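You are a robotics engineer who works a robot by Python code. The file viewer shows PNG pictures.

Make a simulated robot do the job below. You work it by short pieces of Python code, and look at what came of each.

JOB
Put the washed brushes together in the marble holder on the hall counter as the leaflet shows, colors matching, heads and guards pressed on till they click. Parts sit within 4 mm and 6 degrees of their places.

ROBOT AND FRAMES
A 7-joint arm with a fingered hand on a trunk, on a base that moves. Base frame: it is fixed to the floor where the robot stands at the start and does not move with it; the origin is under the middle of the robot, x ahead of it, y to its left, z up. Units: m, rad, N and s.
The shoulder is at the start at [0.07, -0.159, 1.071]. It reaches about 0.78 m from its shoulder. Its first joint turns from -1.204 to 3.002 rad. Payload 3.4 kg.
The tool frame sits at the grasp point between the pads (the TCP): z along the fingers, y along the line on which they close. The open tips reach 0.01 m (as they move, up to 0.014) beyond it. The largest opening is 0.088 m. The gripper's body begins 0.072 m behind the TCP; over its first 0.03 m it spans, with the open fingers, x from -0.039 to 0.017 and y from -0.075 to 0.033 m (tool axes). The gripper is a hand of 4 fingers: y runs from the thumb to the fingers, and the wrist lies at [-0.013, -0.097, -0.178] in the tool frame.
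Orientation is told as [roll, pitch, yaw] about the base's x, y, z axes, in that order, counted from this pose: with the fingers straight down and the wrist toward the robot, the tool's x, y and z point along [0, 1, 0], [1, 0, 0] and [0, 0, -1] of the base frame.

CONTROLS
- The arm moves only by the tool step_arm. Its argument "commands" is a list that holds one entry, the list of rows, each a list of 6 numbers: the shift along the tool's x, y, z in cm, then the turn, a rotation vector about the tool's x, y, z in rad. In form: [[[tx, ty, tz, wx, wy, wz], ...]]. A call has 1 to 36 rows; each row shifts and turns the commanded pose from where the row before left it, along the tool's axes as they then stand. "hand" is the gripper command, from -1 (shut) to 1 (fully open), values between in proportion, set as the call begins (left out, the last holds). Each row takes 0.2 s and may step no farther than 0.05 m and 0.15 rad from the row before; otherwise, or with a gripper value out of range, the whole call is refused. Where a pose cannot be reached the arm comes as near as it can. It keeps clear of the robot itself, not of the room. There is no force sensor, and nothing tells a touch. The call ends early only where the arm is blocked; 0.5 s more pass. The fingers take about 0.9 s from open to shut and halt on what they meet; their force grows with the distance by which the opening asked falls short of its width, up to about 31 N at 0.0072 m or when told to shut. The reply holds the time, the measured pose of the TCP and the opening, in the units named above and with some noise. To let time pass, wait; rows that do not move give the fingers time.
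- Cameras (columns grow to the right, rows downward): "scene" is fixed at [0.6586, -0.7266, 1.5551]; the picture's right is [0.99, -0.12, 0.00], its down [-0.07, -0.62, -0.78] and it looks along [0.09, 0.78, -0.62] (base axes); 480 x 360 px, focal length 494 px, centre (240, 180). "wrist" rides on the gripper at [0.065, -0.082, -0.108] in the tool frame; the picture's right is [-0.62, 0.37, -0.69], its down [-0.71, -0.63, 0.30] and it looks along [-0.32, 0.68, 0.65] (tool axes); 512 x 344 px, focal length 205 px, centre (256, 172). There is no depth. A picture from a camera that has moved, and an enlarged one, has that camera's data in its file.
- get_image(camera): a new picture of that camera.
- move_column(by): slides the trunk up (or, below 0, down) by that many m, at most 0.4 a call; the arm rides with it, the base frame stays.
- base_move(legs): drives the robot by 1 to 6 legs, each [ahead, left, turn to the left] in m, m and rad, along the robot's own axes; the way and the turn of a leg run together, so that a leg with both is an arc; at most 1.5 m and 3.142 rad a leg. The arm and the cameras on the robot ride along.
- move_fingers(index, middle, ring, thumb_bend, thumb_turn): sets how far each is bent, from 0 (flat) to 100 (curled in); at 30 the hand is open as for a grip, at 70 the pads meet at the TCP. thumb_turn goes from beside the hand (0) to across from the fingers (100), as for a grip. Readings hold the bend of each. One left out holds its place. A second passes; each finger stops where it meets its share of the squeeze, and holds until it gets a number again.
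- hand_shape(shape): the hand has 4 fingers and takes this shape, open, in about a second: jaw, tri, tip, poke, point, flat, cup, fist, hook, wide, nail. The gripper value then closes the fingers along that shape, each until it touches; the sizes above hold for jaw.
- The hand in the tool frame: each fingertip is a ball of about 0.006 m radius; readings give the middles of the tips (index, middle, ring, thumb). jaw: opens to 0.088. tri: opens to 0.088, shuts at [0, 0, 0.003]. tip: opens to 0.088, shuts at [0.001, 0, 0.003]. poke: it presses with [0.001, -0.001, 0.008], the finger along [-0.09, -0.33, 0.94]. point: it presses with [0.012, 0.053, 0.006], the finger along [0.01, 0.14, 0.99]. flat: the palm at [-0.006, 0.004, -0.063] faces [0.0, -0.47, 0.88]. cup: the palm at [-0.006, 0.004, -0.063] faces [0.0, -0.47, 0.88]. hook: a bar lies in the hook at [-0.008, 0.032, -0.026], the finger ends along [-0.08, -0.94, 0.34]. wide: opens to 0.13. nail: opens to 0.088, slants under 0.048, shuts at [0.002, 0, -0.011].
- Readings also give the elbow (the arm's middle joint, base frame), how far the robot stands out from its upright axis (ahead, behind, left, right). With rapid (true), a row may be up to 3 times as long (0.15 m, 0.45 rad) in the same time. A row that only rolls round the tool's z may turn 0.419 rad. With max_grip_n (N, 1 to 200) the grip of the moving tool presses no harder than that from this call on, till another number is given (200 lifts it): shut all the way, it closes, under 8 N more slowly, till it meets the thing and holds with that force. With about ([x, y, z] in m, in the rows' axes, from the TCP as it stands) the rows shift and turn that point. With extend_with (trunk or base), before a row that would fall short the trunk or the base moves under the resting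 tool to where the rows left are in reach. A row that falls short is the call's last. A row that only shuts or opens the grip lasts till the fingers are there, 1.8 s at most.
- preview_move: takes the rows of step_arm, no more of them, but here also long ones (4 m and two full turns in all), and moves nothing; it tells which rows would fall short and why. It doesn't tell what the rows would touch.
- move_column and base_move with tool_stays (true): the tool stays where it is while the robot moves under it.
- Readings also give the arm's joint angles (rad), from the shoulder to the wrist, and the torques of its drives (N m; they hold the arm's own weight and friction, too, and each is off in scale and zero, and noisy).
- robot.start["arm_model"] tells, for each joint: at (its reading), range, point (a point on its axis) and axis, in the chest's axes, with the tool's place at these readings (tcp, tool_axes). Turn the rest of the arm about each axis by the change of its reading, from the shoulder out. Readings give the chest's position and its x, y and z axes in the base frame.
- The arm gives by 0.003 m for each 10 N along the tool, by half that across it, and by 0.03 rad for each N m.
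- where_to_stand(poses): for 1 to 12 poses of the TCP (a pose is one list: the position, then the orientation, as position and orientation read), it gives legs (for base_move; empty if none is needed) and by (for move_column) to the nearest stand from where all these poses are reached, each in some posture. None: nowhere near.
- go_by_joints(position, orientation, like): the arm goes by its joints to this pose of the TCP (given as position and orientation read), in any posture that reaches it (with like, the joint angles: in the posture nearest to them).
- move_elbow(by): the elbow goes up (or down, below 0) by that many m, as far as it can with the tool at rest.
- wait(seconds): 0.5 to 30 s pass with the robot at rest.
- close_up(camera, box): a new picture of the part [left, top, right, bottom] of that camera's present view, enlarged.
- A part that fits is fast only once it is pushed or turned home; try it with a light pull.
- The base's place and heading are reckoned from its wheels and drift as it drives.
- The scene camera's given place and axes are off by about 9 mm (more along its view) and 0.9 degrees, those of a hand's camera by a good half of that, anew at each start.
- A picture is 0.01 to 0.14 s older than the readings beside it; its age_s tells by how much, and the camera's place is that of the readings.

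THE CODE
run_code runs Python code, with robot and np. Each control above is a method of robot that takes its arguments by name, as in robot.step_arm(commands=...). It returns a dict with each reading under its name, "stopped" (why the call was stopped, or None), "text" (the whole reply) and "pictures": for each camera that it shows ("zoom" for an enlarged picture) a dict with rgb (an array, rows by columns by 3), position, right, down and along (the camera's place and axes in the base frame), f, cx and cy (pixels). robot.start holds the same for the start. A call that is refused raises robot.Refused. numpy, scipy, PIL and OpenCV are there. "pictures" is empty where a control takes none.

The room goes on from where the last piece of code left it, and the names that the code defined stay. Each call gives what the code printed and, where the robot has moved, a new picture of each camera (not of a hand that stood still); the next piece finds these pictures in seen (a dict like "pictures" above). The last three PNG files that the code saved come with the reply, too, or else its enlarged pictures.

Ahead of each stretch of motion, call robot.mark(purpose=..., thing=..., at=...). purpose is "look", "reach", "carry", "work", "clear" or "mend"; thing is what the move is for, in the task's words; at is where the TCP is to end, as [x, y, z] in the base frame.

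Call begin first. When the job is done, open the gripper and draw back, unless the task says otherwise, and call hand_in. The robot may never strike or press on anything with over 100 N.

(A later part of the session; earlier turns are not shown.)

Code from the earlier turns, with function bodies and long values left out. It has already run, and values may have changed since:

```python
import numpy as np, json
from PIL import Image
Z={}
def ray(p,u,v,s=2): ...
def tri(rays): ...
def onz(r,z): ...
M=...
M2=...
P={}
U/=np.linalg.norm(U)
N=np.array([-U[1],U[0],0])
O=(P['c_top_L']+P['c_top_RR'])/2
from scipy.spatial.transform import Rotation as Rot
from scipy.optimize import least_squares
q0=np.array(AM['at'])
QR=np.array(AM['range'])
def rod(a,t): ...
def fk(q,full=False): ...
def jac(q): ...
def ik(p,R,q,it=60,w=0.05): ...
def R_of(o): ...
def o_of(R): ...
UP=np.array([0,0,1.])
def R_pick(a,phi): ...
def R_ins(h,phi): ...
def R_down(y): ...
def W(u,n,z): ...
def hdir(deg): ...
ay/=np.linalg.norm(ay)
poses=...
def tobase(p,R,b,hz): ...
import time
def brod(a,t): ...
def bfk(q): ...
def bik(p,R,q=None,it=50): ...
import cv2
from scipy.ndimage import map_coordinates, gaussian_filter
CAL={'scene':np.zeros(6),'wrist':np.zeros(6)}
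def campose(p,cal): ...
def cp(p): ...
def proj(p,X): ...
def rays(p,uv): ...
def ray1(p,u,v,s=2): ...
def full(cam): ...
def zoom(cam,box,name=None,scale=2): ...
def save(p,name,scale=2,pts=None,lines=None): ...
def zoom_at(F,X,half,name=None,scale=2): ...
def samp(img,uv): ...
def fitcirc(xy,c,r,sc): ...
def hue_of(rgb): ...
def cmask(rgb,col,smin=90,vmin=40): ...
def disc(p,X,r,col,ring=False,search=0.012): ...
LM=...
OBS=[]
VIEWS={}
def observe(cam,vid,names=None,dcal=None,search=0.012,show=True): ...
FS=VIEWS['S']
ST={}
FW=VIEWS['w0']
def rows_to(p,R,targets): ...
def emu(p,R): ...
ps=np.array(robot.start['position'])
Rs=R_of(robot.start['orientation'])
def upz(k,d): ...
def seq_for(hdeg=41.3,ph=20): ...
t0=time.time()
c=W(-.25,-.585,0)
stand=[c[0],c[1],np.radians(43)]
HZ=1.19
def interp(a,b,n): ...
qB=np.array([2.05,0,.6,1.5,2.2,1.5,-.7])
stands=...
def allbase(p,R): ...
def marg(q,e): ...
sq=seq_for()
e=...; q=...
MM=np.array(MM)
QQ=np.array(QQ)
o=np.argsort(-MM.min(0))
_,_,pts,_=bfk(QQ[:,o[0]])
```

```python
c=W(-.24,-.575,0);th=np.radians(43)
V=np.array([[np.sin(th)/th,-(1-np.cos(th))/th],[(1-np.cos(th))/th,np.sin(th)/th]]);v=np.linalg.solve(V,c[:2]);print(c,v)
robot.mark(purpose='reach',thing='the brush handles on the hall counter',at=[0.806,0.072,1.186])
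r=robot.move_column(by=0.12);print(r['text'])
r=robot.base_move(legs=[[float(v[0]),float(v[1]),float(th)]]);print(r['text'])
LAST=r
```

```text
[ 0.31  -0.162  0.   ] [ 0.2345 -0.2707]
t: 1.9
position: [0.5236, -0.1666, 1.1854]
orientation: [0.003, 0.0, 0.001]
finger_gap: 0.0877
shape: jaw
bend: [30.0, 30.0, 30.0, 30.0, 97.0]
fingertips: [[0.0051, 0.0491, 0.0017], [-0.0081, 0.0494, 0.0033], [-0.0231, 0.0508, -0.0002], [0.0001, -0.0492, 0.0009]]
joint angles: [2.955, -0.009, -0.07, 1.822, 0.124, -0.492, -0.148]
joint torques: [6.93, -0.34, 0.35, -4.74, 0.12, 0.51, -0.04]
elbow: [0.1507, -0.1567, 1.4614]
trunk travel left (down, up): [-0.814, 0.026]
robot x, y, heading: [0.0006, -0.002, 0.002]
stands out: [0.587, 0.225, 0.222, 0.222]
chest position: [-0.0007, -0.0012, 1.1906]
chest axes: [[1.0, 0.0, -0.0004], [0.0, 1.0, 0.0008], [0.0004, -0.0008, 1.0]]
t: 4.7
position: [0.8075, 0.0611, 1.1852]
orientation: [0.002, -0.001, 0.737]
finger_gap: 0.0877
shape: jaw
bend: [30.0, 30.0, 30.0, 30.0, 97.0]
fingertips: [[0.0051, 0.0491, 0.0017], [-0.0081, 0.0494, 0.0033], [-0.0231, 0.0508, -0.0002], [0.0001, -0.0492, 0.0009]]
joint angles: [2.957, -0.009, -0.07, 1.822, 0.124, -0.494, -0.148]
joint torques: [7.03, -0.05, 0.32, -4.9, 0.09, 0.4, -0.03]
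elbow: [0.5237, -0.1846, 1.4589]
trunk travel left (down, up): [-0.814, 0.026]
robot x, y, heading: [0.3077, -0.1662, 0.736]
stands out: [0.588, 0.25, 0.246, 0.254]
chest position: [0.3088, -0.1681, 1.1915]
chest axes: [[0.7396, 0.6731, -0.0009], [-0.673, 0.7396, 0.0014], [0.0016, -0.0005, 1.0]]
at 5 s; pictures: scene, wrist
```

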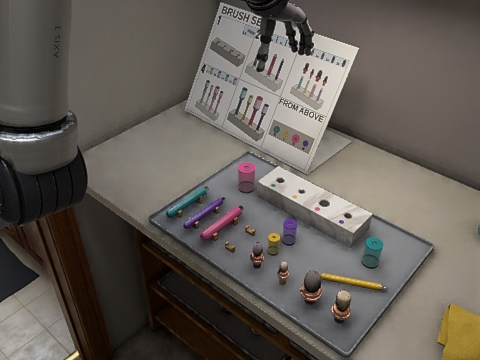

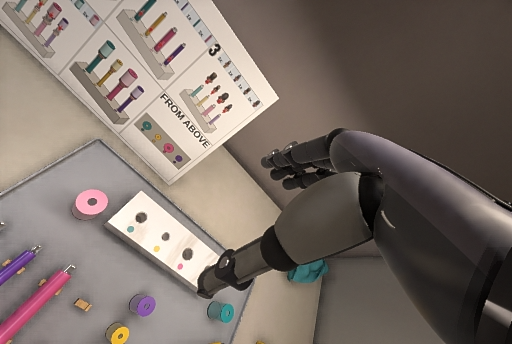

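```python
observe('wrist','w1',search=0.015)
FV=[] # views after the drive
TIPOBS=[]
def bundle(verbose=True,sp=0.0005,sr=0.002):
    global CAL
    names=list(LM);vids=[v for v in VIEWS if v!='S' and any(o[0]==v for o in OBS)]
    x0=np.r_[CAL['scene'],CAL['wrist'],BOFF,np.ravel([LM[k] for k in names]),np.ravel([DV.get(v,np.zeros(6)) for v in vids])]
    nom={v:campose(VIEWS[v],np.zeros(6)) for v in vids+['S']}
    def unpack(x):
        return x[:6],x[6:12],x[12:15],dict(zip(names,x[15:15+3*len(names)].reshape(-1,3))),dict(zip(vids,x[15+3*len(names):].reshape(-1,6)))
    def pose(v,cs,cw,bo,dv):
        o,R=nom[v];c=cs if v=='S' else cw+dv[v]
        o,R=o+R@c[:3],R@Rot.from_rotvec(c[3:]).as_matrix()
        if v=='w0':
            Rz=rod(UP,bo[2]);o=Rz@o+np.r_[bo[:2],0];R=Rz@R
        return o,R
    def res(x,det=False):
        cs,cw,bo,L,dv=unpack(x);Ps={v:pose(v,cs,cw,bo,dv) for v in vids+['S']};r=[]
        for v,k,uv in OBS:
            o,R=Ps[v];c=(L[k]-o)@R;r.extend((c[:2]/c[2]-uv)*c[2]/0.00012)
        if det:return np.array(r).reshape(-1,2)*0.12
        r.extend(cs/np.array([.008,.008,.012,.012,.012,.012]));r.extend(cw/np.array([.004,.004,.005,.007,.007,.007]));r.extend(bo/np.array([.02,.02,.03]))
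        for v in vids:r.extend(dv[v]/np.array([sp]*3+[sr]*3))
        for k in ['dot_yel','dot_pink','dot_pur']:r.append((L[k][2]-L['dot_teal'][2])/0.0001)
        for k in names:r.extend((L[k]-LM[k])/0.02)
        return np.array(r)
    s=least_squares(res,x0,x_scale=1e-3,loss='soft_l1',f_scale=2.5)
    cs,cw,bo,L,dv=unpack(s.x);CAL['scene']=cs;CAL['wrist']=cw;BOFF[:]=bo;LM.update(L);DV.update(dv)
    sd=np.sqrt(np.diag(np.linalg.inv(s.jac.T@s.jac)))
    if verbose:
        print('scene',cs*1000,'\nwrist',cw*1000,'+-',sd[6:12]*1000,'\nbase',bo*1000)
        for i,k in enumerate(names):print(k,L[k],np.round(sd[15+3*i:18+3*i]*1000,2))
        for v in vids[-8:]:print(v,np.round(dv[v]*1000,2))
        e=res(s.x,True);print('rms mm',np.sqrt((e**2).mean()),'max',np.abs(e).max(),OBS[np.abs(e).max(1).argmax()][:2])
BOFF=np.zeros(3);DV={}
bundle()
```

```text
w1 dot_teal not found None
w1 dot_yel off mm [-16.41   1.1 ] r 5.48 in 1.00
w1 dot_pink off mm [-16.17   2.06] r 5.51 in 1.00
w1 dot_pur not found None
w1 g_teal off mm [-14.72   4.1 ] r 16.12 in 1.00
w1 g_pur off mm [-15.2    1.53] r 13.62 in 1.00
w1 g_yel off mm [-14.71   1.61] r 11.10 in 0.69
w1 g_pink off mm [-17.45  -0.87] r 19.20 in 1.00
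scene [-2.6233 -4.5439  3.0301 -6.2639 -7.7547 -5.2181] 
wrist [ 2.3318  1.3511  5.3527 -3.0438  1.9551 -2.4203] +- [3.4485 3.4312 4.1366 4.4694 3.3921 4.1749] 
base [-6.2145 -0.9438 10.1318]
dot_teal [0.8135 0.0822 0.8884] [3.93 3.55 4.78]
dot_yel [0.8517 0.0405 0.8884] [3.94 3.54 4.78]
dot_pink [ 0.8899 -0.0011  0.8884] [4.   3.61 4.78]
dot_pur [ 0.9281 -0.0428  0.8884] [4.11 3.74 4.78]
g_teal [ 0.9697 -0.1146  0.8973] [4.27 4.04 4.7 ]
g_pur [ 0.8267 -0.042   0.8924] [3.81 3.6  4.66]
g_yel [ 0.7909 -0.0676  0.8853] [3.77 3.63 4.65]
g_pink [0.7619 0.1308 0.9036] [3.97 3.57 4.65]
w0 [-0.1   0.05  0.09 -0.42 -0.17 -0.45]
w1 [ 0.14 -0.03 -0.04  0.18  0.33  0.26]
rms mm 0.018226477506898056 max 0.04333503874956979 ('w1', 'g_teal')
at 5 s; pictures: obs_wrist.png
```

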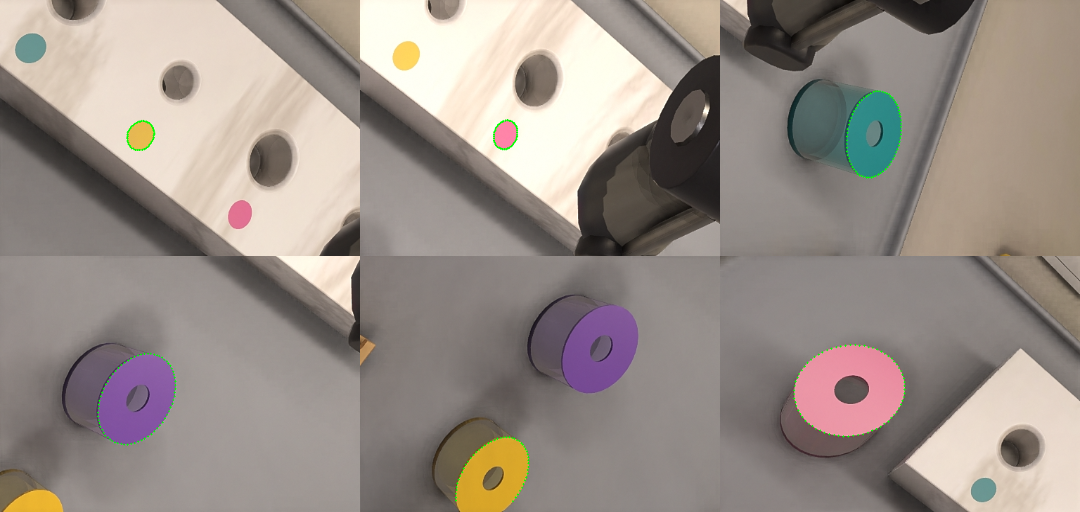

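```python
def frame_update():
    global U,N,O
    D=np.array([LM['dot_'+c] for c in ['teal','yel','pink','pur']])
    U=D[3]-D[0];U[2]=0;U/=np.linalg.norm(U);N=np.array([-U[1],U[0],0]);O=D.mean(0)+N*0.0253
frame_update();print(U,N,O)
def un(X): return np.array([(X-O)@U,(X-O)@N,X[2]])
def fixview(p,vid):
    "copy of a picture with the adjusted pose of view vid"
    p=dict(p);p.setdefault('cam','wrist' if vid!='S' else 'scene')
    if vid=='S':return p
    p['dcal']=DV.get(vid,np.zeros(6))
    if vid=='w0':
        Rz=rod(UP,BOFF[2]);p['position']=Rz@p['position']+np.r_[BOFF[:2],0]
        for k in['right','down','along']:p[k]=Rz@p[k]
    return p
def retri():
    for k,v in {**M,**M2}.items():
        P[k]=tri([ray1(fixview(Z[n],'S' if n[0]=='s' else 'w0'),u,w) for n,u,w in v])[0]
retri()
for k in P: print(k,un(P[k]))
def sil_pts(p,A,a,r,s0,s1,col,n=30,win=0.004,smin=70):
    "edge pixels on both sides of a coloured cylinder from A+s0*a to A+s1*a"
    img=gaussian_filter(p['rgb'].astype(float),(0.6,0.6,0));o,R=cp(p);out=[]
    H,Wd=img.shape[:2]
    for s in np.linspace(s0,s1,n):
        c=A+a*s;w=np.cross(a,c-o);w/=np.linalg.norm(w)
        for sg in(1,-1):
            tt=np.linspace(max(0,r-win),r+win,100);uv=proj(p,c+sg*w*tt[:,None])
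            if uv.min()<1 or uv[:,0].max()>Wd-1 or uv[:,1].max()>H-1:continue
            pr=samp(img,uv);m=cmask(pr.astype(np.uint8)[None],col,smin,12)[0]
            if m[:12].mean()<0.6 or m[-5:].any():continue
            k=len(m)-np.argmax(m[::-1]);pxs=np.linalg.norm(uv[-1]-uv[0])/99;d=int(2.5/pxs)+1
            if k-d<0 or k+d>=100:continue
            ci,co=pr[k-d],pr[k+d];dd=co-ci
            if np.linalg.norm(dd)<14:continue
            f=(pr[k-d:k+d+1]-ci)@dd/(dd@dd);j=np.argmax(f>0.5)
            if j==0:continue
            t=k-d+j-1+(0.5-f[j-1])/(f[j]-f[j-1]);out.append(np.r_[uv[0]+(uv[-1]-uv[0])*t/99,sg,s])
    return np.array(out).reshape(-1,4)
def line_res(p,E,A,a,r):
    o,d=rays(p,E[:,:2]);w=np.cross(a,d);w/=np.linalg.norm(w,axis=1)[:,None]
    return E[:,2]*(w@(o-A))-r
def perp(a):
    b=np.cross(a,[0.3,0.5,0.81]) if abs(a[2])<0.5 else np.cross(a,[1,0,0.]);b/=np.linalg.norm(b);return b,np.cross(a,b)
def fit_cyl(pics,A,a,r,s0,s1,col,fixr=False,fixa=None,wins=(0.005,0.002),prior=0.005,aprior=0.2):
    A0=A.copy();a0=a.copy();b1,b2=perp(a0);sm=(s0+s1)/2;x=np.array([0,0,0,0,r]);r0=r
    def un_(x):
        aa=a0+x[2]*b1+x[3]*b2;aa/=np.linalg.norm(aa);return A0+a0*sm+x[0]*b1+x[1]*b2-aa*sm,aa,x[4]
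    for win in wins:
        Es=[sil_pts(p,*un_(x),s0,s1,col,win=win) for p in pics]
        def f(x):
            return np.concatenate([line_res(p,E,*un_(x))/0.0001 for p,E in zip(pics,Es) if len(E)]+[x[:2]/prior,x[2:4]/aprior,[(x[4]-r0)/(0.00001 if fixr else 0.002)]])
        s=least_squares(f,x,x_scale=[1e-3,1e-3,1e-2,1e-2,1e-3],loss='soft_l1');s=least_squares(f,s.x,x_scale=[1e-3,1e-3,1e-2,1e-2,1e-3],loss='cauchy');x=s.x
    A,a,r=un_(x);info=[]
    for p,E in zip(pics,Es):
        if len(E):
            e=np.abs(line_res(p,E,A,a,r))<0.0002;info.append((int((e&(E[:,2]>0)).sum()),int((e&(E[:,2]<0)).sum()),len(E)))
        else:info.append((0,0,0))
    return A,a,r,info,Es
def along_s(p,u,v,A,a,s=2):
    o,d=ray1(p,u,v,s);Mx=np.c_[a,-d];t=np.linalg.lstsq(Mx,o-A,rcond=None)[0];return t[0],np.linalg.norm(A+a*t[0]-o-d*t[1])
def circ(c,a,r,n=48):
    b1,b2=perp(a);t=np.linspace(0,2*np.pi,n);return c+r*(np.outer(np.cos(t),b1)+np.outer(np.sin(t),b2))
HD={};tiles=[]
for c,e,s,r in [('teal','h_teal_end','teal_sh',.009),('pur','h_pur_end','pur_sh',.0075),('pink','h_pink_end','pink_sh',.0105),('yel','yel_end','yel_sh',.006)]:
    a=P[s]-P[e];a/=np.linalg.norm(a)
    pics=[ST['h_'+c],fixview(ST['w0_h_'+c],'w0')]
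    A,a,r,info,Es=fit_cyl(pics,P[e],a,r,.012,.1,c);HD[c]=dict(A=A,a=a,r=r)
    print(c,un(A),un(A+a*.108),'r',round(r*1000,2),info)
    save(pics[0],'t.png',2,pts=Es[0][:,:2],lines=[proj(pics[0],circ(A+a*s_,a,r_)) for s_,r_ in[(0,r-.003),(.108,r),(.12,r*.6)]]);tiles.append(np.array(Image.open('t.png')))
Image.fromarray(np.vstack([np.hstack(tiles[:2]),np.hstack(tiles[2:])])).save('a.png')
import os;os.remove('t.png')
```

```text
[ 0.6759 -0.737   0.    ] [0.737  0.6759 0.    ] [0.8894 0.0368 0.8884]
dot_teal [-0.0849 -0.0252  0.8883]
dot_yel [-0.0283 -0.0253  0.8883]
dot_pink [ 0.0282 -0.025   0.8883]
dot_pur [ 0.0848 -0.0253  0.8884]
c_top_L [-0.1185 -0.0364  0.8881]
c_bot_L [-0.1185 -0.0364  0.847 ]
c_top_R [ 0.1186 -0.0358  0.8878]
c_bot_R [ 0.119  -0.0365  0.8477]
c_top_RR [0.1187 0.0358 0.8878]
g_teal [ 0.1656 -0.0427  0.8968]
g_pur [ 0.0155 -0.0994  0.8924]
h_teal_end [-0.2063 -0.2195  0.8634]
h_pur_end [-0.1561 -0.2196  0.8624]
h_pink_end [-0.1058 -0.2198  0.864 ]
g_yel [ 0.0101 -0.1433  0.8859]
g_pur2 [ 0.0156 -0.0994  0.8926]
hd_pur_top [ 0.0101 -0.1913  0.9072]
hd_yel_top [ 0.0702 -0.1916  0.902 ]
hd_pink_top [ 0.1304 -0.192   0.9177]
hd_teal_top [ 0.1912 -0.1904  0.9103]
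hd_pur_col [ 0.0102 -0.1916  0.8695]
hd_yel_col [ 0.0706 -0.1916  0.87  ]
hd_pink_col [ 0.1314 -0.1919  0.8705]
hd_teal_col [ 0.1923 -0.1923  0.8702]
yel_end [ 0.1185 -0.1369  0.8513]
yel_sh [ 0.2131 -0.0903  0.8548]
teal_sh [-0.2067 -0.1139  0.8622]
pur_sh [-0.1561 -0.1138  0.8613]
pink_sh [-0.1055 -0.1135  0.8645]
rest_a [-0.0457 -0.1381  0.8469]
rest_b [-0.0454 -0.1985  0.8468]
teal [-0.2065 -0.2195  0.863 ] [-0.2065 -0.1115  0.8626] r 8.39 [(29, 13, 52), (10, 23, 60)]
pur [-0.1562 -0.2196  0.8615] [-0.1562 -0.1116  0.8612] r 7.27 [(30, 18, 53), (17, 30, 60)]
pink [-0.1057 -0.2198  0.8642] [-0.1056 -0.1118  0.8639] r 9.9 [(30, 8, 38), (18, 30, 55)]
yel [ 0.1186 -0.137   0.8523] [ 0.2148 -0.088   0.8521] r 6.11 [(30, 10, 53), (30, 30, 60)]
at 5 s; pictures: a.png
```

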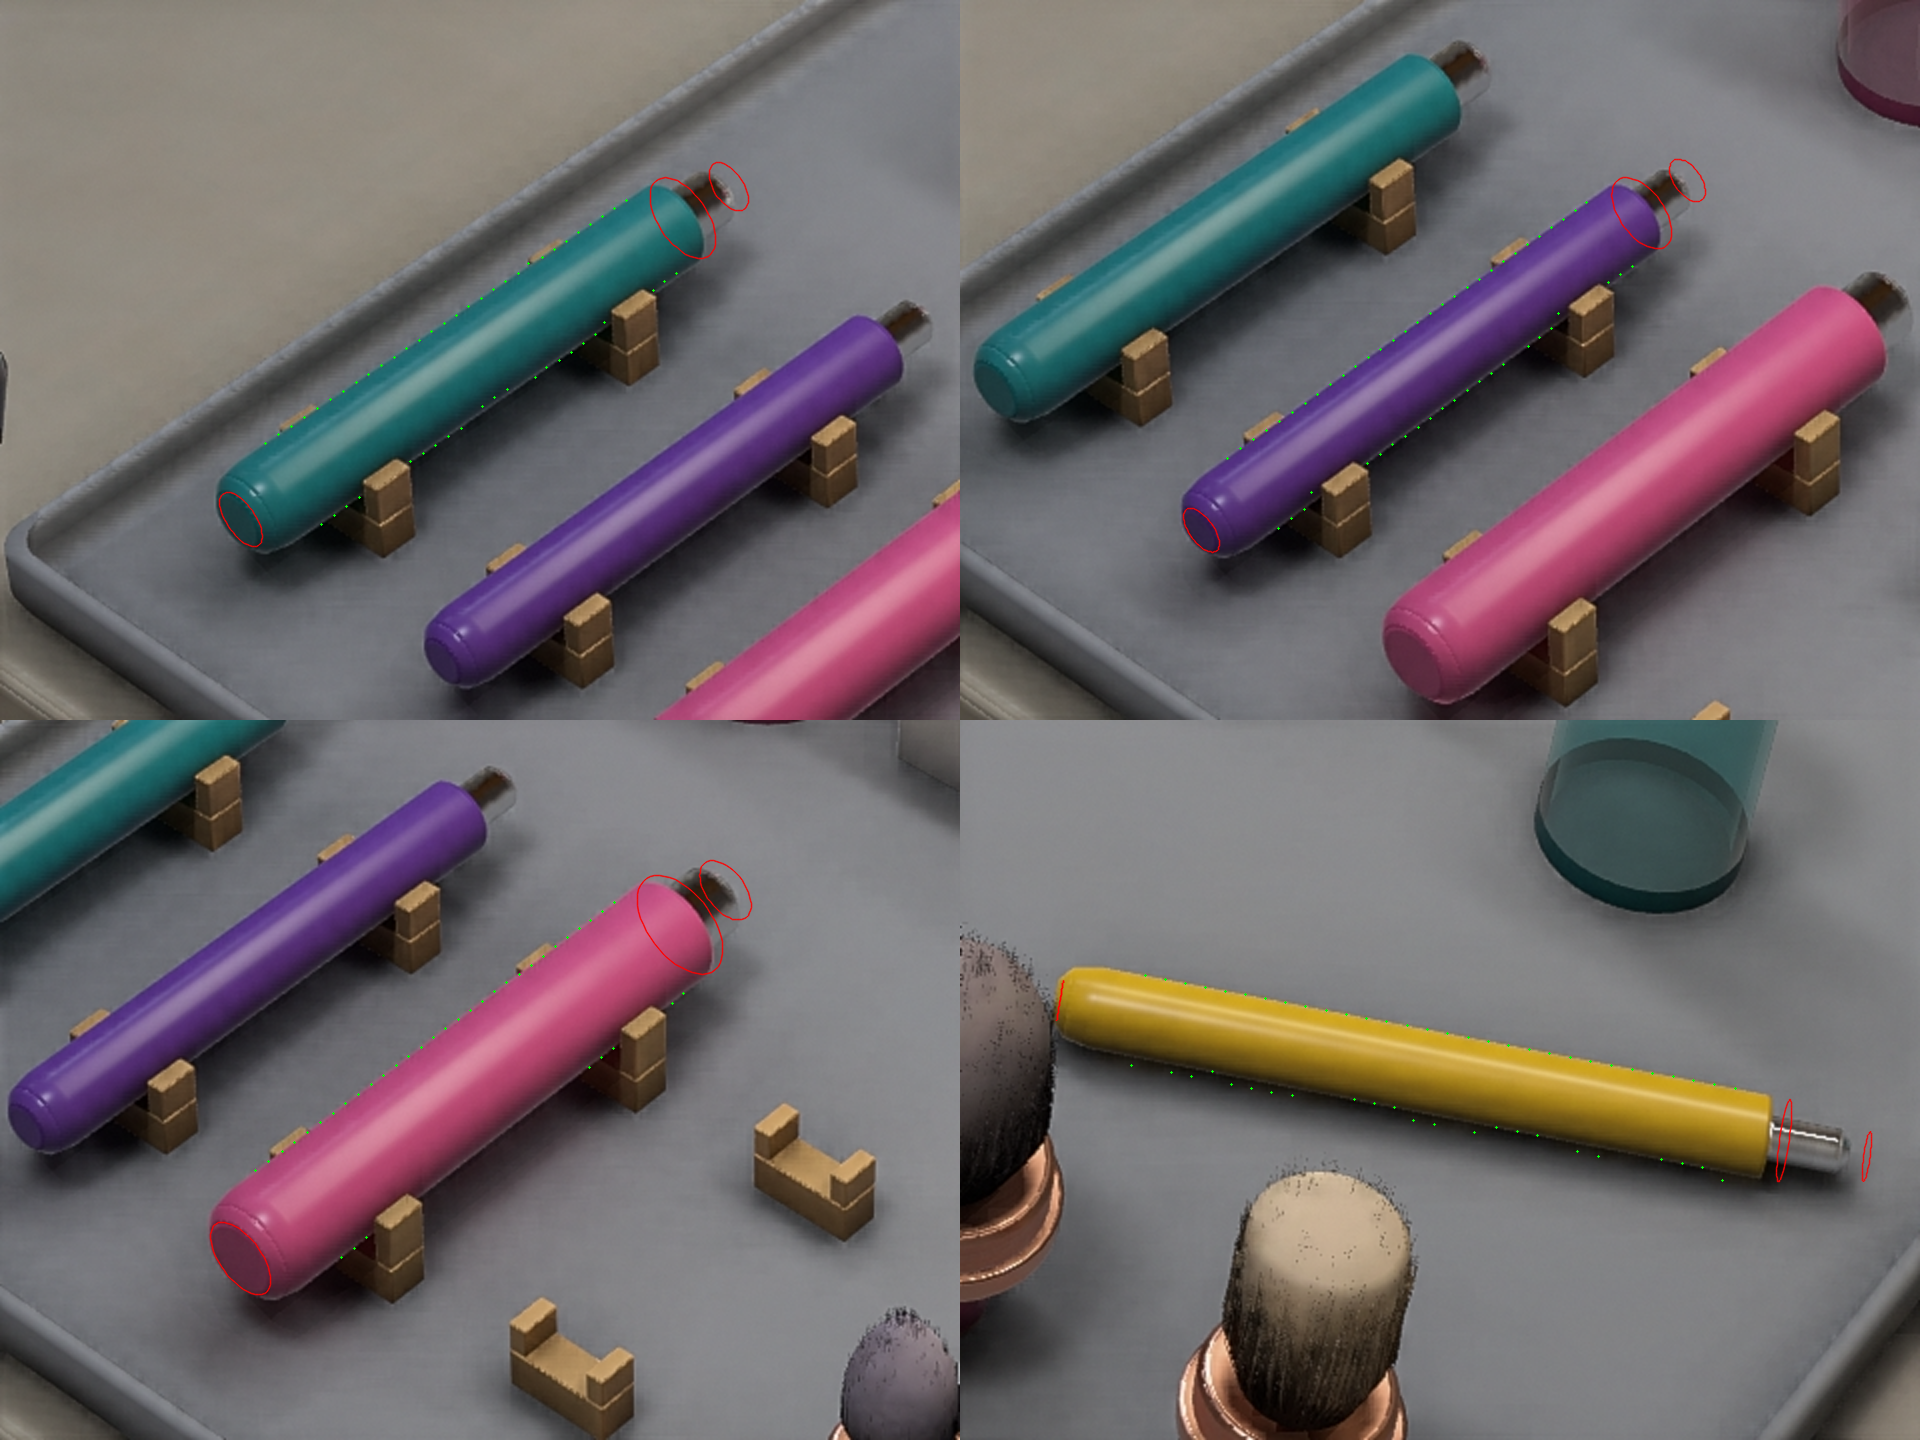

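```python
def chest(r=None):
    r=r or LAST;return np.array(r['chest position']),np.array(r['chest axes']).T
def ikw(p,R,q):
    c,Rc=chest();qq,e,pts=bik((Rc.T@(p-c))[None],(Rc.T@R)[None],q=np.array(q,float)[None]);return qq[0],e[0],c+pts[0]@Rc.T
def fkw(q):
    c,Rc=chest();p,R=fk(np.array(q));return c+Rc@p,Rc@R
print(fkw(LAST['joint angles'])[0],LAST['position'])
PHI=np.radians(20);SG=0.066
def pick_pose(c,phi=PHI,s=SG,dz=0):
    h=HD[c];a=h['a']*[1,1,0];a/=np.linalg.norm(a);return h['A']+h['a']*s+UP*dz,R_pick(a,phi)
pp,Rp=pick_pose('teal',dz=0.10)
ql,e,pts=ikw(pp,Rp,qB);print(ql,e)
qs=np.array(LAST['joint angles'])
for t in np.linspace(0,1,11):
    p,R=fkw(qs+(ql-qs)*t);print(round(t,1),un(p),un(p+R@[.065,-.082,-.108]),un(p+R@[-.01,.06,0]))
for px in [(359,47),(306,175),(221,2)]:
    print([un(onz(ray1(FS,*px,s=1),z)) for z in(.845,1.0,1.05,1.1)])
```

```text
[0.8062 0.0612 1.1861] [0.8075, 0.0611, 1.1852]
[ 2.0473 -0.0044  0.7617  1.5199  2.197   1.6226 -0.6022] 5.085817914776705e-16
0.0 [-0.0742 -0.0449  1.1861] [-0.1394 -0.1265  1.2943] [-0.064   0.0151  1.1861]
0.1 [-0.1231  0.      1.1813] [-0.1745 -0.0969  1.2842] [-0.1112  0.0592  1.1888]
0.2 [-0.1595  0.0363  1.1775] [-0.2049 -0.0697  1.274 ] [-0.1417  0.093   1.1904]
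0.3 [-0.1812  0.0635  1.1695] [-0.2291 -0.0448  1.2622] [-0.1547  0.1161  1.1846]
0.4 [-0.1893  0.08    1.1525] [-0.2465 -0.0227  1.2463] [-0.1528  0.1266  1.1664]
0.5 [-0.1877  0.0829  1.1241] [-0.2574 -0.0049  1.2243] [-0.1417  0.1214  1.1342]
0.6 [-0.1818  0.0689  1.0853] [-0.2636  0.0065  1.195 ] [-0.1283  0.0973  1.0906]
0.7 [-0.1775  0.0359  1.0412] [-0.2673  0.0087  1.1588] [-0.1191  0.053   1.0424]
0.8 [-0.1793 -0.0156  1.0001] [-0.2713 -0.0004  1.1181] [-0.1188 -0.0097  0.9993]
0.9 [-0.1893 -0.0814  0.9713] [-0.2779 -0.0221  1.0773] [-0.1286 -0.0849  0.9714]
1.0 [-0.2066 -0.1535  0.9628] [-0.2886 -0.0555  1.042 ] [-0.1466 -0.1629  0.9662]
[array([-0.3637,  0.8077,  0.845 ]), array([-0.1971,  0.4829,  1.    ]), array([-0.1434,  0.3781,  1.05  ]), array([-0.0897,  0.2733,  1.1   ])]
[array([-0.0831,  0.0981,  0.845 ]), array([ 0.0224, -0.0722,  1.    ]), array([ 0.0564, -0.1271,  1.05  ]), array([ 0.0904, -0.1821,  1.1   ])]
[array([-1.0326,  0.8234,  0.845 ]), array([-0.7204,  0.4952,  1.    ]), array([-0.6197,  0.3893,  1.05  ]), array([-0.5189,  0.2834,  1.1   ])]
at 5 s; pictures: none, as the robot has not moved
```

```python
def fl(x): return [float(v) for v in x]
def pose_now(): return np.array(LAST['position']),R_of(LAST['orientation'])
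def brief(r):
    print({k:r.get(k) for k in ['t','stopped','position','orientation','finger_gap','bend','fingertips','joint angles','joint torques']})
robot.mark(purpose='reach',thing='teal handle',at=fl(pick_pose('teal')[0]))
r=robot.hand_shape(shape='tri');brief(r)
r=robot.go_by_joints(position=fl(pp),orientation=fl(o_of(Rp)),like=fl(ql));LAST=r;print(r['text'])
CMD=(pp,Rp)
print(pose_now()[0]-pp,Rot.from_matrix(Rp.T@pose_now()[1]).as_rotvec())
observe('wrist','w2',search=0.012);bundle()
```

```text
{'t': 5.5, 'stopped': None, 'position': [0.8063, 0.0617, 1.1844], 'orientation': [0.0, -0.001, 0.737], 'finger_gap': 0.0861, 'bend': [31.0, 30.0, 93.0, 30.0, 97.0], 'fingertips': [[0.0067, 0.049, 0.0017], [-0.0074, 0.0499, 0.0032], [-0.0216, -0.0049, -0.0424], [0.0001, -0.0492, 0.0009]], 'joint angles': [2.957, -0.009, -0.07, 1.822, 0.124, -0.494, -0.148], 'joint torques': [7.16, -0.67, 0.22, -4.89, 0.08, 0.44, 0.0]}
t: 8.7
position: [0.6367, 0.0857, 0.9629]
orientation: [-0.351, -0.003, -0.823]
finger_gap: 0.0861
shape: tri
bend: [31.0, 30.0, 95.0, 30.0, 97.0]
fingertips: [[0.0067, 0.049, 0.0017], [-0.0074, 0.0499, 0.0032], [-0.0215, -0.0049, -0.0467], [0.0001, -0.0492, 0.0009]]
joint angles: [2.04, 0.009, 0.778, 1.525, 2.178, 1.637, -0.593]
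joint torques: [11.01, 1.0, 3.54, -2.63, 0.06, 0.6, -0.02]
elbow: [0.6445, -0.0515, 1.2972]
trunk travel left (down, up): [-0.814, 0.026]
robot x, y, heading: [0.3078, -0.1663, 0.736]
stands out: [0.54, 0.25, 0.246, 0.254]
chest position: [0.3093, -0.1671, 1.19]
chest axes: [[0.7396, 0.6731, -0.0008], [-0.6731, 0.7396, 0.0004], [0.0009, 0.0003, 1.0]]
[-0.      0.0005  0.0001] [-0.0047 -0.0019 -0.0041]
w2 dot_teal off mm [0.43 1.06] r 5.51 in 1.00
w2 dot_yel off mm [0.68 0.98] r 5.37 in 1.00
w2 dot_pink off mm [0.92 0.77] r 5.47 in 1.00
w2 dot_pur off mm [1.2 0.5] r 5.43 in 0.85
w2 g_teal off mm [1.62 0.21] r 15.94 in 0.64
w2 g_pur off mm [0.75 0.37] r 13.64 in 1.00
w2 g_yel off mm [0.65 0.06] r 11.05 in 1.00
w2 g_pink off mm [0.07 1.81] r 19.17 in 0.68
scene [-3.3235 -4.8842  8.9931 -5.8101 -7.1529 -5.4574] 
wrist [ 2.1418  0.6524  6.8982 -3.4516  0.8657 -1.431 ] +- [2.9978 1.2332 1.8349 3.9519 2.02   2.9613] 
base [-6.1427  0.0779 11.1071]
dot_teal [0.8132 0.0832 0.8888] [1.21 0.98 3.55]
dot_yel [0.8512 0.0418 0.8888] [1.32 1.11 3.55]
dot_pink [0.8892 0.0003 0.8888] [1.47 1.27 3.55]
dot_pur [ 0.9272 -0.0412  0.8888] [1.65 1.45 3.55]
g_teal [ 0.9686 -0.1126  0.8976] [1.92 1.72 3.54]
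g_pur [ 0.8263 -0.0404  0.8927] [1.45 1.15 3.51]
g_yel [ 0.7907 -0.0659  0.8858] [1.48 1.13 3.5 ]
g_pink [0.7619 0.1319 0.9036] [1.11 0.87 3.53]
w0 [-0.13  0.06  0.12 -0.31  0.58 -0.68]
w1 [ 0.14 -0.06 -0.09  0.32 -0.42  0.35]
w2 [ 0.02  0.02  0.04 -0.29 -0.08  0.21]
rms mm 0.02101150689664674 max 0.059584482323858295 ('w1', 'g_pink')
at 9 s; pictures: scene, wrist, obs_wrist.png
```

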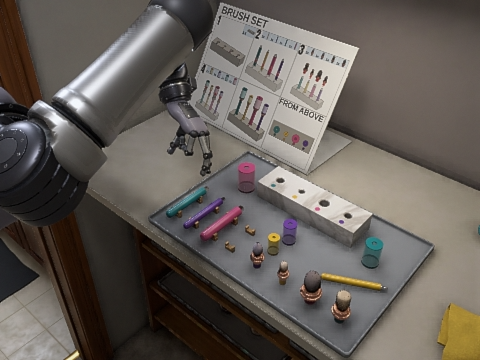

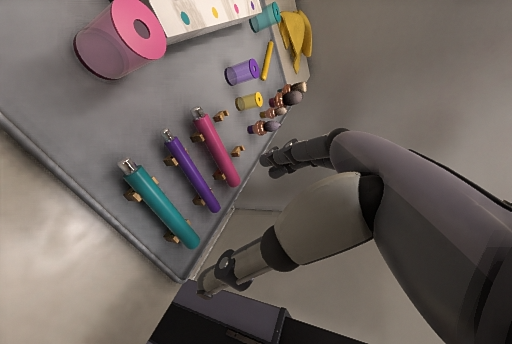

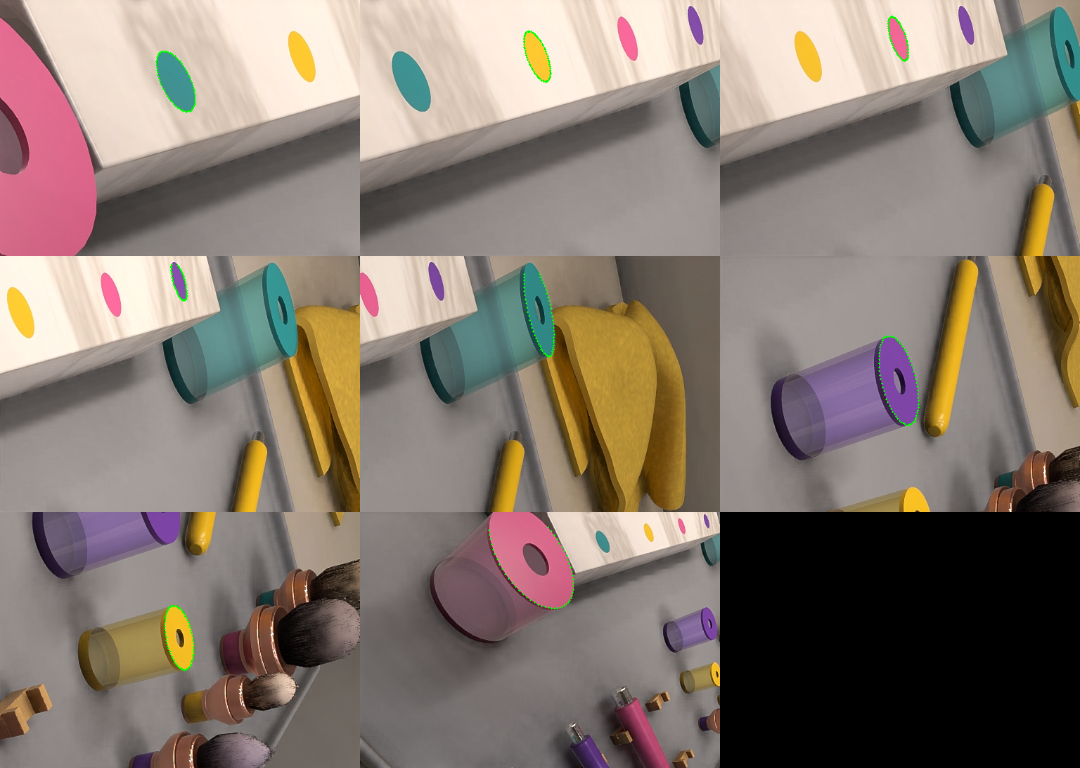

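```python
frame_update()
def tips_w(r=None):
    r=r or LAST;p,R=np.array(r['position']),R_of(r['orientation']);return p+np.array(r['fingertips'])@R.T
def ball(p,X,r):
    o,_=cp(p);d=X-o;return proj(p,circ(X,d/np.linalg.norm(d),r))
T=tips_w();FS=full('scene');FW=fixview(full('wrist'),'w2')
def show_tips(F,X,half,name,T,r=.006):
    p=zoom_at(F,X,half);p['dcal']=F.get('dcal',0);save(p,name,2,lines=[ball(p,t,r) for t in T]);return p
a=show_tips(FS,T[[0,1,3]].mean(0)+UP*.02,.07,'a.png',T)
b=show_tips(FW,T[:2].mean(0),.02,'b.png',T)
c=show_tips(FW,T[3],.02,'c.png',T)
```

```text
at 9 s; pictures: a.png, b.png, c.png
```

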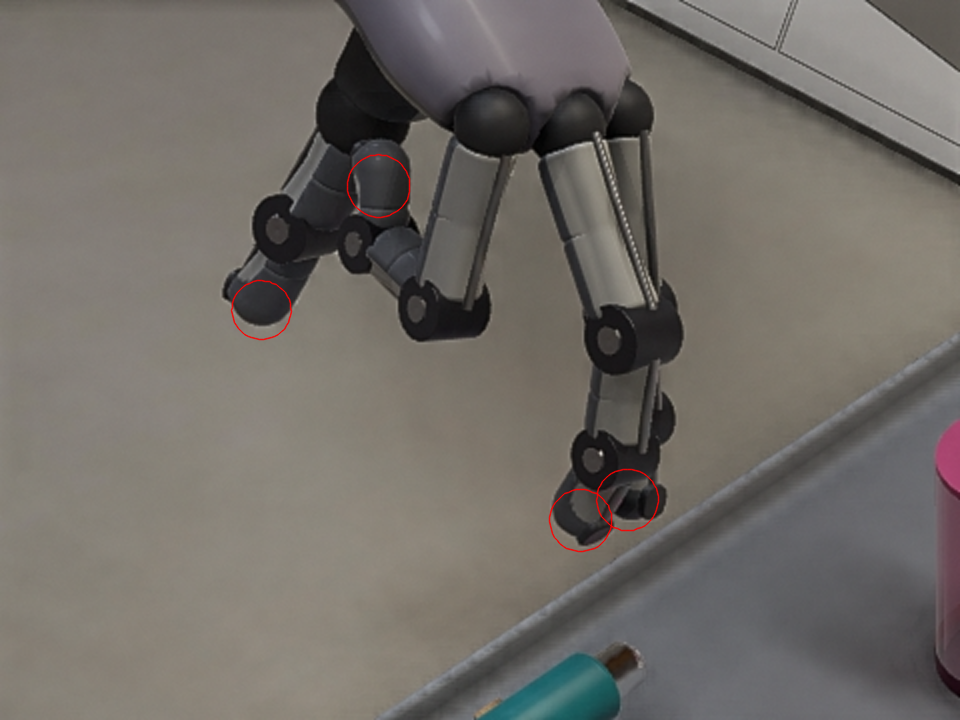

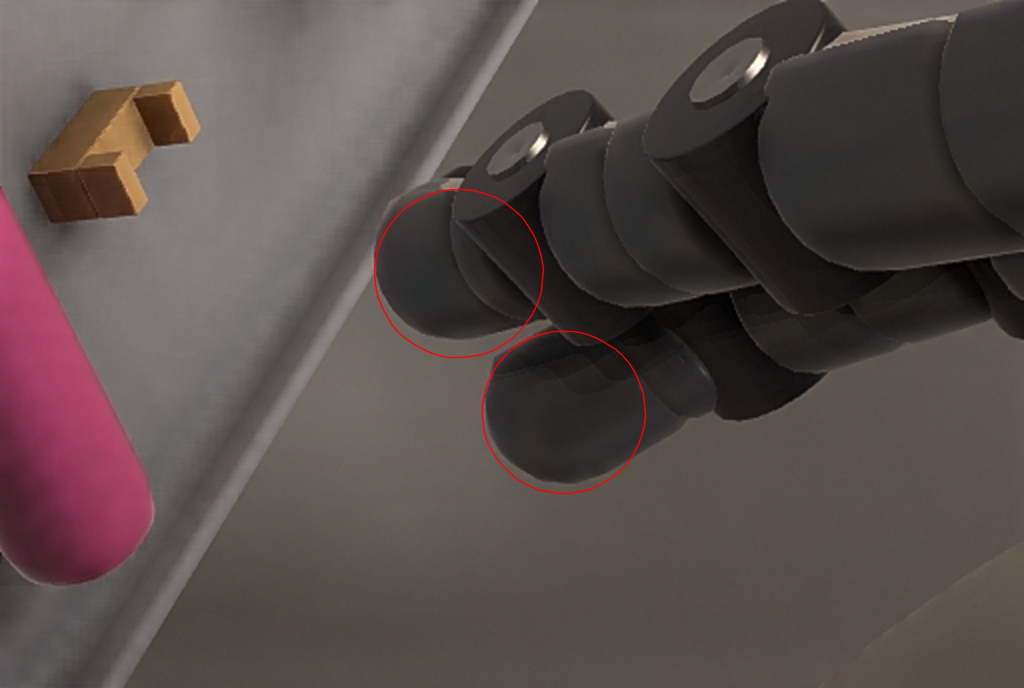

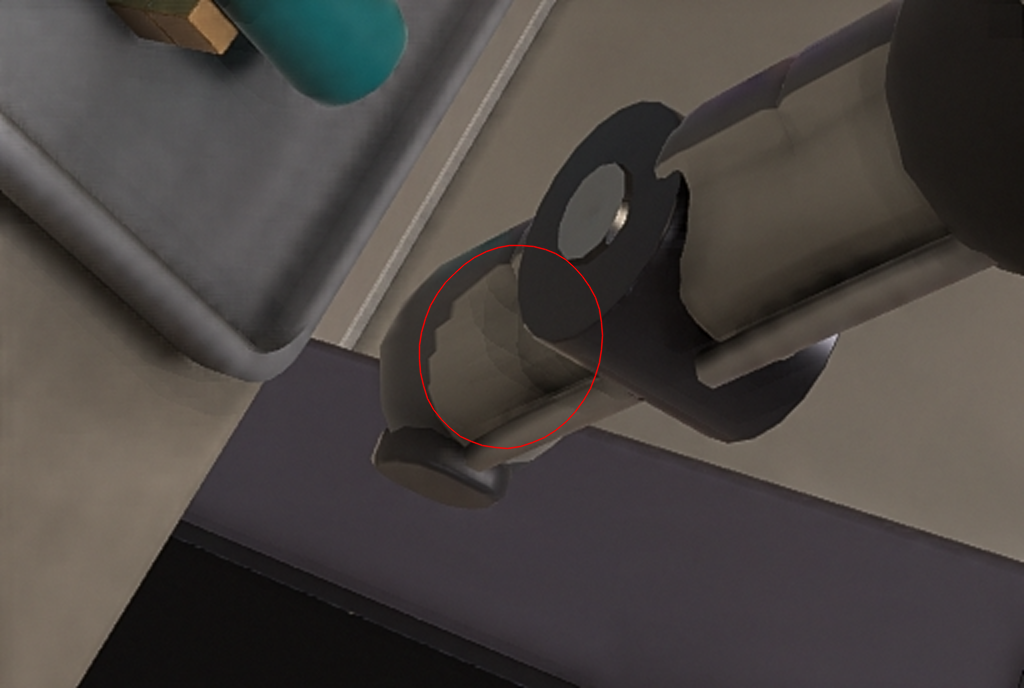

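```python
def add_tip(p,vid,X,u,v,sig=0.0007,s=2): TIPOBS.append((vid,X.copy(),np.array([(u/s-p['cx'])/p['f'],(v/s-p['cy'])/p['f']]),sig))
add_tip(a,'S',T[3],264,296);add_tip(a,'S',T[1],581,509);add_tip(a,'S',T[2],381,170,.001)
add_tip(b,'w2',T[0],456,258);add_tip(b,'w2',T[1],563,404);add_tip(c,'w2',T[3],475,352)
def bundle(verbose=True,sp=0.0005,sr=0.0015):
    names=list(LM);vids=[v for v in VIEWS if v!='S' and any(o[0]==v for o in OBS)]
    x0=np.r_[CAL['scene'],CAL['wrist'],BOFF,np.ravel([LM[k] for k in names]),np.ravel([DV.get(v,np.zeros(6)) for v in vids])]
    nom={v:campose(VIEWS[v],np.zeros(6)) for v in vids+['S']}
    def unpack(x):
        return x[:6],x[6:12],x[12:15],dict(zip(names,x[15:15+3*len(names)].reshape(-1,3))),dict(zip(vids,x[15+3*len(names):].reshape(-1,6)))
    def pose(v,cs,cw,bo,dv):
        o,R=nom[v];c=cs if v=='S' else cw+dv[v]
        o,R=o+R@c[:3],R@Rot.from_rotvec(c[3:]).as_matrix()
        if v=='w0':
            Rz=rod(UP,bo[2]);o=Rz@o+np.r_[bo[:2],0];R=Rz@R
        return o,R
    def res(x,det=False):
        cs,cw,bo,L,dv=unpack(x);Ps={v:pose(v,cs,cw,bo,dv) for v in vids+['S']};r=[];rt=[]
        for v,k,uv in OBS:
            o,R=Ps[v];c=(L[k]-o)@R;r.extend((c[:2]/c[2]-uv)*c[2]/0.0001)
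        for v,X,uv,sg in TIPOBS:
            o,R=Ps['S'] if v=='S' else campose(VIEWS[v],cw);c=(X-o)@R;rt.extend((c[:2]/c[2]-uv)*c[2]/sg)
        if det:return np.array(r).reshape(-1,2)*0.1,np.array(rt)
        r.extend(rt)
        r.extend(cs/np.array([.008,.008,.012,.012,.012,.012]));r.extend(cw/np.array([.004,.004,.005,.007,.007,.007]));r.extend(bo/np.array([.02,.02,.03]))
        for v in vids:r.extend(dv[v]/np.array([sp]*3+[sr]*3))
        for k in ['dot_yel','dot_pink','dot_pur']:r.append((L[k][2]-L['dot_teal'][2])/0.0001)
        for k in names:r.extend((L[k]-LM[k])/0.05)
        return np.array(r)
    s=least_squares(res,x0,x_scale=1e-3,loss='soft_l1',f_scale=2.5)
    cs,cw,bo,L,dv=unpack(s.x);CAL['scene']=cs;CAL['wrist']=cw;BOFF[:]=bo;LM.update(L);DV.update(dv)
    sd=np.sqrt(np.diag(np.linalg.inv(s.jac.T@s.jac)));frame_update()
    if verbose:
        print('scene',cs*1000,'\nwrist',cw*1000,'+-',sd[6:12]*1000)
        print('O',O,'U',U,'sd',np.round(sd[15:18]*1000,2))
        for v in vids[-4:]:print(v,np.round(dv[v]*1000,2))
        e,rt=res(s.x,True);print('rms mm',np.sqrt((e**2).mean()).round(3),'max',np.abs(e).max().round(3),OBS[np.abs(e).max(1).argmax()][:2],'tips',np.round(rt,1))
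bundle()
# part places in the holder's frame (u,n,height above the holder top), refitted with three views
FW=fixview(full('wrist'),'w2');retri();HR={'teal':.0085,'pur':.00725,'pink':.01,'yel':.006};HL={}
def toL(X): return np.array([(X-O)@U,(X-O)@N,X[2]-O[2]])
def frL(x): return O+x[0]*U+x[1]*N+x[2]*UP
for c,e,s in [('teal','h_teal_end','teal_sh'),('pur','h_pur_end','pur_sh'),('pink','h_pink_end','pink_sh'),('yel','yel_end','yel_sh')]:
    a=P[s]-P[e];a/=np.linalg.norm(a);p3=zoom_at(FW,P[e]+a*.05,.05);p3['dcal']=FW['dcal']
    pics=[ST['h_'+c],fixview(ST['w0_h_'+c],'w0'),p3]
    A,a,r,info,Es=fit_cyl(pics,P[e],a,HR[c],.012,.1,c);HD[c]=dict(A=A,a=a,r=r);HL[c]=(toL(A),toL(A+a*.105))
    print(c,*HL[c],'r',round(r*1000,2),info)
print('tray',toL(P['rest_a']),toL(P['rest_b']),toL(P['c_bot_L']),toL(P['c_bot_R']))
```

```text
scene [-1.0832 -0.9303  8.8146 -3.7688 -9.302  -8.9426] 
wrist [ 2.7446  1.7665  8.3909 -1.0581 -1.1452 -3.6333] +- [0.5191 0.557  0.6359 3.1349 1.6562 2.1941]
O [0.8889 0.0374 0.8876] U [ 0.6784 -0.7347  0.    ] sd [0.63 0.72 0.82]
w0 [-0.19  0.09  0.18  0.12  0.49 -0.16]
w1 [-0.02  0.12 -0.7  -0.63 -2.06  0.03]
w2 [-0.35 -0.15  0.21  0.41  0.65  0.19]
rms mm 0.026 max 0.062 ('S', 'g_pink') tips [-0.4  0.7 -0.2 -0.  -0.3  0.7  0.1  0.6 -0.1  0.1  2.3 -0.8]
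teal [-0.2053 -0.2185 -0.0254] [-0.2054 -0.1135 -0.0254] r 8.12 [(30, 1, 52), (19, 23, 60), (6, 30, 45)]
pur [-0.1551 -0.2187 -0.0266] [-0.1552 -0.1137 -0.0267] r 6.99 [(29, 2, 53), (10, 28, 60), (12, 30, 52)]
pink [-0.1049 -0.2189 -0.0243] [-0.105  -0.1139 -0.0244] r 9.85 [(30, 9, 40), (18, 29, 56), (0, 29, 30)]
yel [ 0.118  -0.1365 -0.0361] [ 0.2116 -0.0887 -0.0361] r 6.05 [(30, 10, 53), (30, 30, 60), (24, 30, 60)]
tray [-0.0453 -0.1375 -0.0414] [-0.0449 -0.1977 -0.0415] [-0.118  -0.0361 -0.0413] [ 0.1183 -0.0363 -0.0406]
at 9 s; pictures: 109_zoom.png, 110_zoom.png, 111_zoom.png
```

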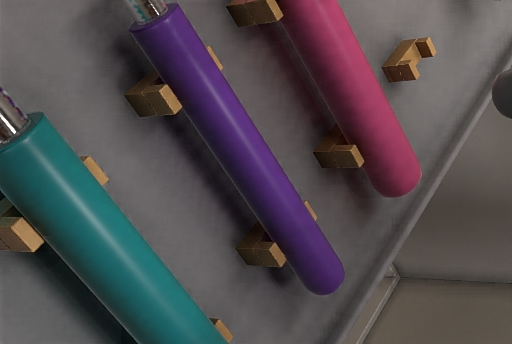

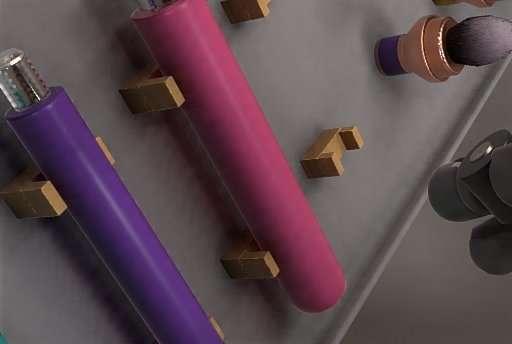

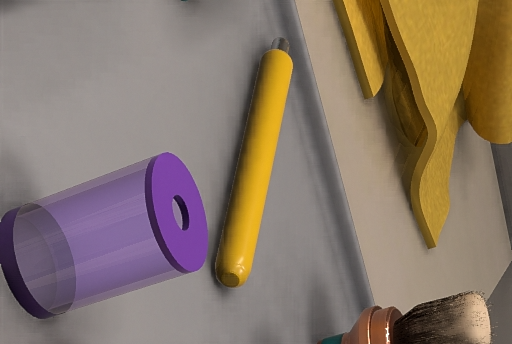

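```python
def plan(wps,start=None,smooth=0.4):
    "wps: (p,R,speed[,turn speed]); gives poses every 0.2 s on a rounded path"
    cur=start or CMD;dt=0.02;Pp=[cur[0]];Q=[Rot.from_matrix(cur[1]).as_quat()]
    for w in wps:
        p,R,v=w[:3];om=w[3] if len(w)>3 else 0.65
        Tt=max(np.linalg.norm(p-cur[0])/v,np.linalg.norm(Rot.from_matrix(cur[1].T@R).as_rotvec())/om,dt)
        for a,b in interp(cur,(p,R),int(np.ceil(Tt/dt))):
            q=Rot.from_matrix(b).as_quat();Pp.append(a);Q.append(q if q@Q[-1]>0 else -q)
        cur=(p,R)
    X=np.c_[np.array(Pp),np.array(Q)];k=max(1,int(smooth/dt))
    X=np.vstack([np.tile(X[0],(k-1,1)),X,np.tile(X[-1],(k-1,1))]);X=np.stack([np.convolve(X[:,j],np.ones(k)/k,'valid') for j in range(7)],1)
    n=int(np.ceil((len(X)-1)/10));tt=np.arange(1,n+1)/n*(len(X)-1)
    Y=np.stack([np.interp(tt,np.arange(len(X)),X[:,j]) for j in range(7)],1)
    return [(y[:3],Rot.from_quat(y[3:]).as_matrix()) for y in Y]
def gap2hand(g): return float(np.clip(g/0.088*2-1,-1,1))
LOG=[]
def go(wps,gap=None,smooth=0.4,check=True,quiet=False,**kw):
    global CMD,LAST
    tg=plan(wps,smooth=smooth);rows=rows_to(*CMD,tg)
    if check and len(rows)<=36:
        t=robot.preview_move(commands=[rows])['text']
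        if not t.startswith('every row'): print('PREVIEW:',t);raise RuntimeError('not in reach')
    if gap is not None: kw['hand']=gap2hand(gap)
    for i in range(0,len(rows),36):
        r=robot.step_arm(commands=[rows[i:i+36]],**kw);LAST=r
        if r['stopped']: print('STOPPED',r['text']);CMD=pose_now();return r
    CMD=tg[-1];p,R=pose_now();LOG.append((CMD,r))
    if not quiet: print('t',r['t'],'rows',len(rows),'at',np.round(toL(p)*1000,1),'err mm',np.round((p-CMD[0])@np.c_[U,N,UP]*1000,1),'mrad',np.round(Rot.from_matrix(CMD[1].T@R).as_rotvec()*1000),'gap',r['finger_gap'],'tq',r['joint torques'])
    return r
def grip(gap,n=1,**kw):
    global LAST
    r=robot.step_arm(commands=[[[0.]*6]*n],hand=gap2hand(gap),**kw);LAST=r
    print('t',r['t'],'gap',r['finger_gap'],'bend',r['bend'],'tips',r['fingertips'],r['stopped']);return r
SG=0.064
pk,Rp=pick_pose('teal',s=SG)
r=go([(pk+UP*.028,Rp,.08)],gap=0.036);brief(r)
T=tips_w();print([np.round(toL(t)*1000,1) for t in T],np.round(toL(pk)*1000,1))
observe('wrist','w3',search=0.004,show=False);bundle()
FS=full('scene');FW=fixview(full('wrist'),'w3')
a=show_tips(FS,pk+UP*.02,.05,'a.png',T);b=show_tips(FW,pk+UP*.015,.04,'b.png',T)
```

```text
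t 11.3 rows 7 at [-206.5 -155.5    3.9] err mm [-1.1 -0.9  1.3] mrad [-3.  0.  2.] gap 0.0356 tq [12.01, 0.85, 3.49, -2.47, 0.01, 0.59, -0.03]
{'t': 11.3, 'stopped': None, 'position': [0.6346, 0.0836, 0.8915], 'orientation': [-0.349, -0.003, -0.825], 'finger_gap': 0.0356, 'bend': [54.0, 54.0, 95.0, 55.0, 100.0], 'fingertips': [[0.0071, 0.0241, 0.0032], [-0.008, 0.0244, 0.0027], [-0.0215, -0.0063, -0.0459], [0.0006, -0.0246, 0.0029]], 'joint angles': [1.874, -0.042, 0.716, 1.459, 2.108, 1.534, -0.555], 'joint torques': [12.01, 0.85, 3.49, -2.47, 0.01, 0.59, -0.03]}
[array([-182.4, -149.9,   -1.5]), array([-182.1, -163.9,    4.2]), array([-213. , -160. ,   54.4]), array([-231.1, -155.9,    0.9])] [-205.4 -154.5  -25.4]
w3 g_pur off mm [  6.59 -10.51] r 13.89 in 0.89
w3 g_yel off mm [  5.02 -10.7 ] r 11.29 in 0.86
scene [  0.0596  -0.5646  12.7804  -2.912  -10.7796 -10.8021] 
wrist [ 2.9138  2.0839  8.7798  0.4797 -2.7518 -5.1287] +- [0.5181 0.5416 0.5893 3.1138 1.65   2.1881]
O [0.8881 0.0376 0.8887] U [ 0.6799 -0.7333  0.    ] sd [0.6  0.71 0.74]
w0 [-0.09  0.04  0.08  0.44  0.94 -0.02]
w1 [-0.16  0.18 -0.68 -0.92 -2.43  0.33]
w2 [ 0.35 -0.18  0.4   0.52  2.37  0.54]
w3 [-0.93  0.05 -0.06 -0.1  -2.08 -0.88]
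rms mm 0.027 max 0.063 ('w1', 'g_pur') tips [-0.5  0.8 -0.2  0.3 -0.3  0.7  0.3  0.5  0.1  0.1  2.  -0.7]
at 11 s; pictures: scene, wrist, a.png, b.png
```

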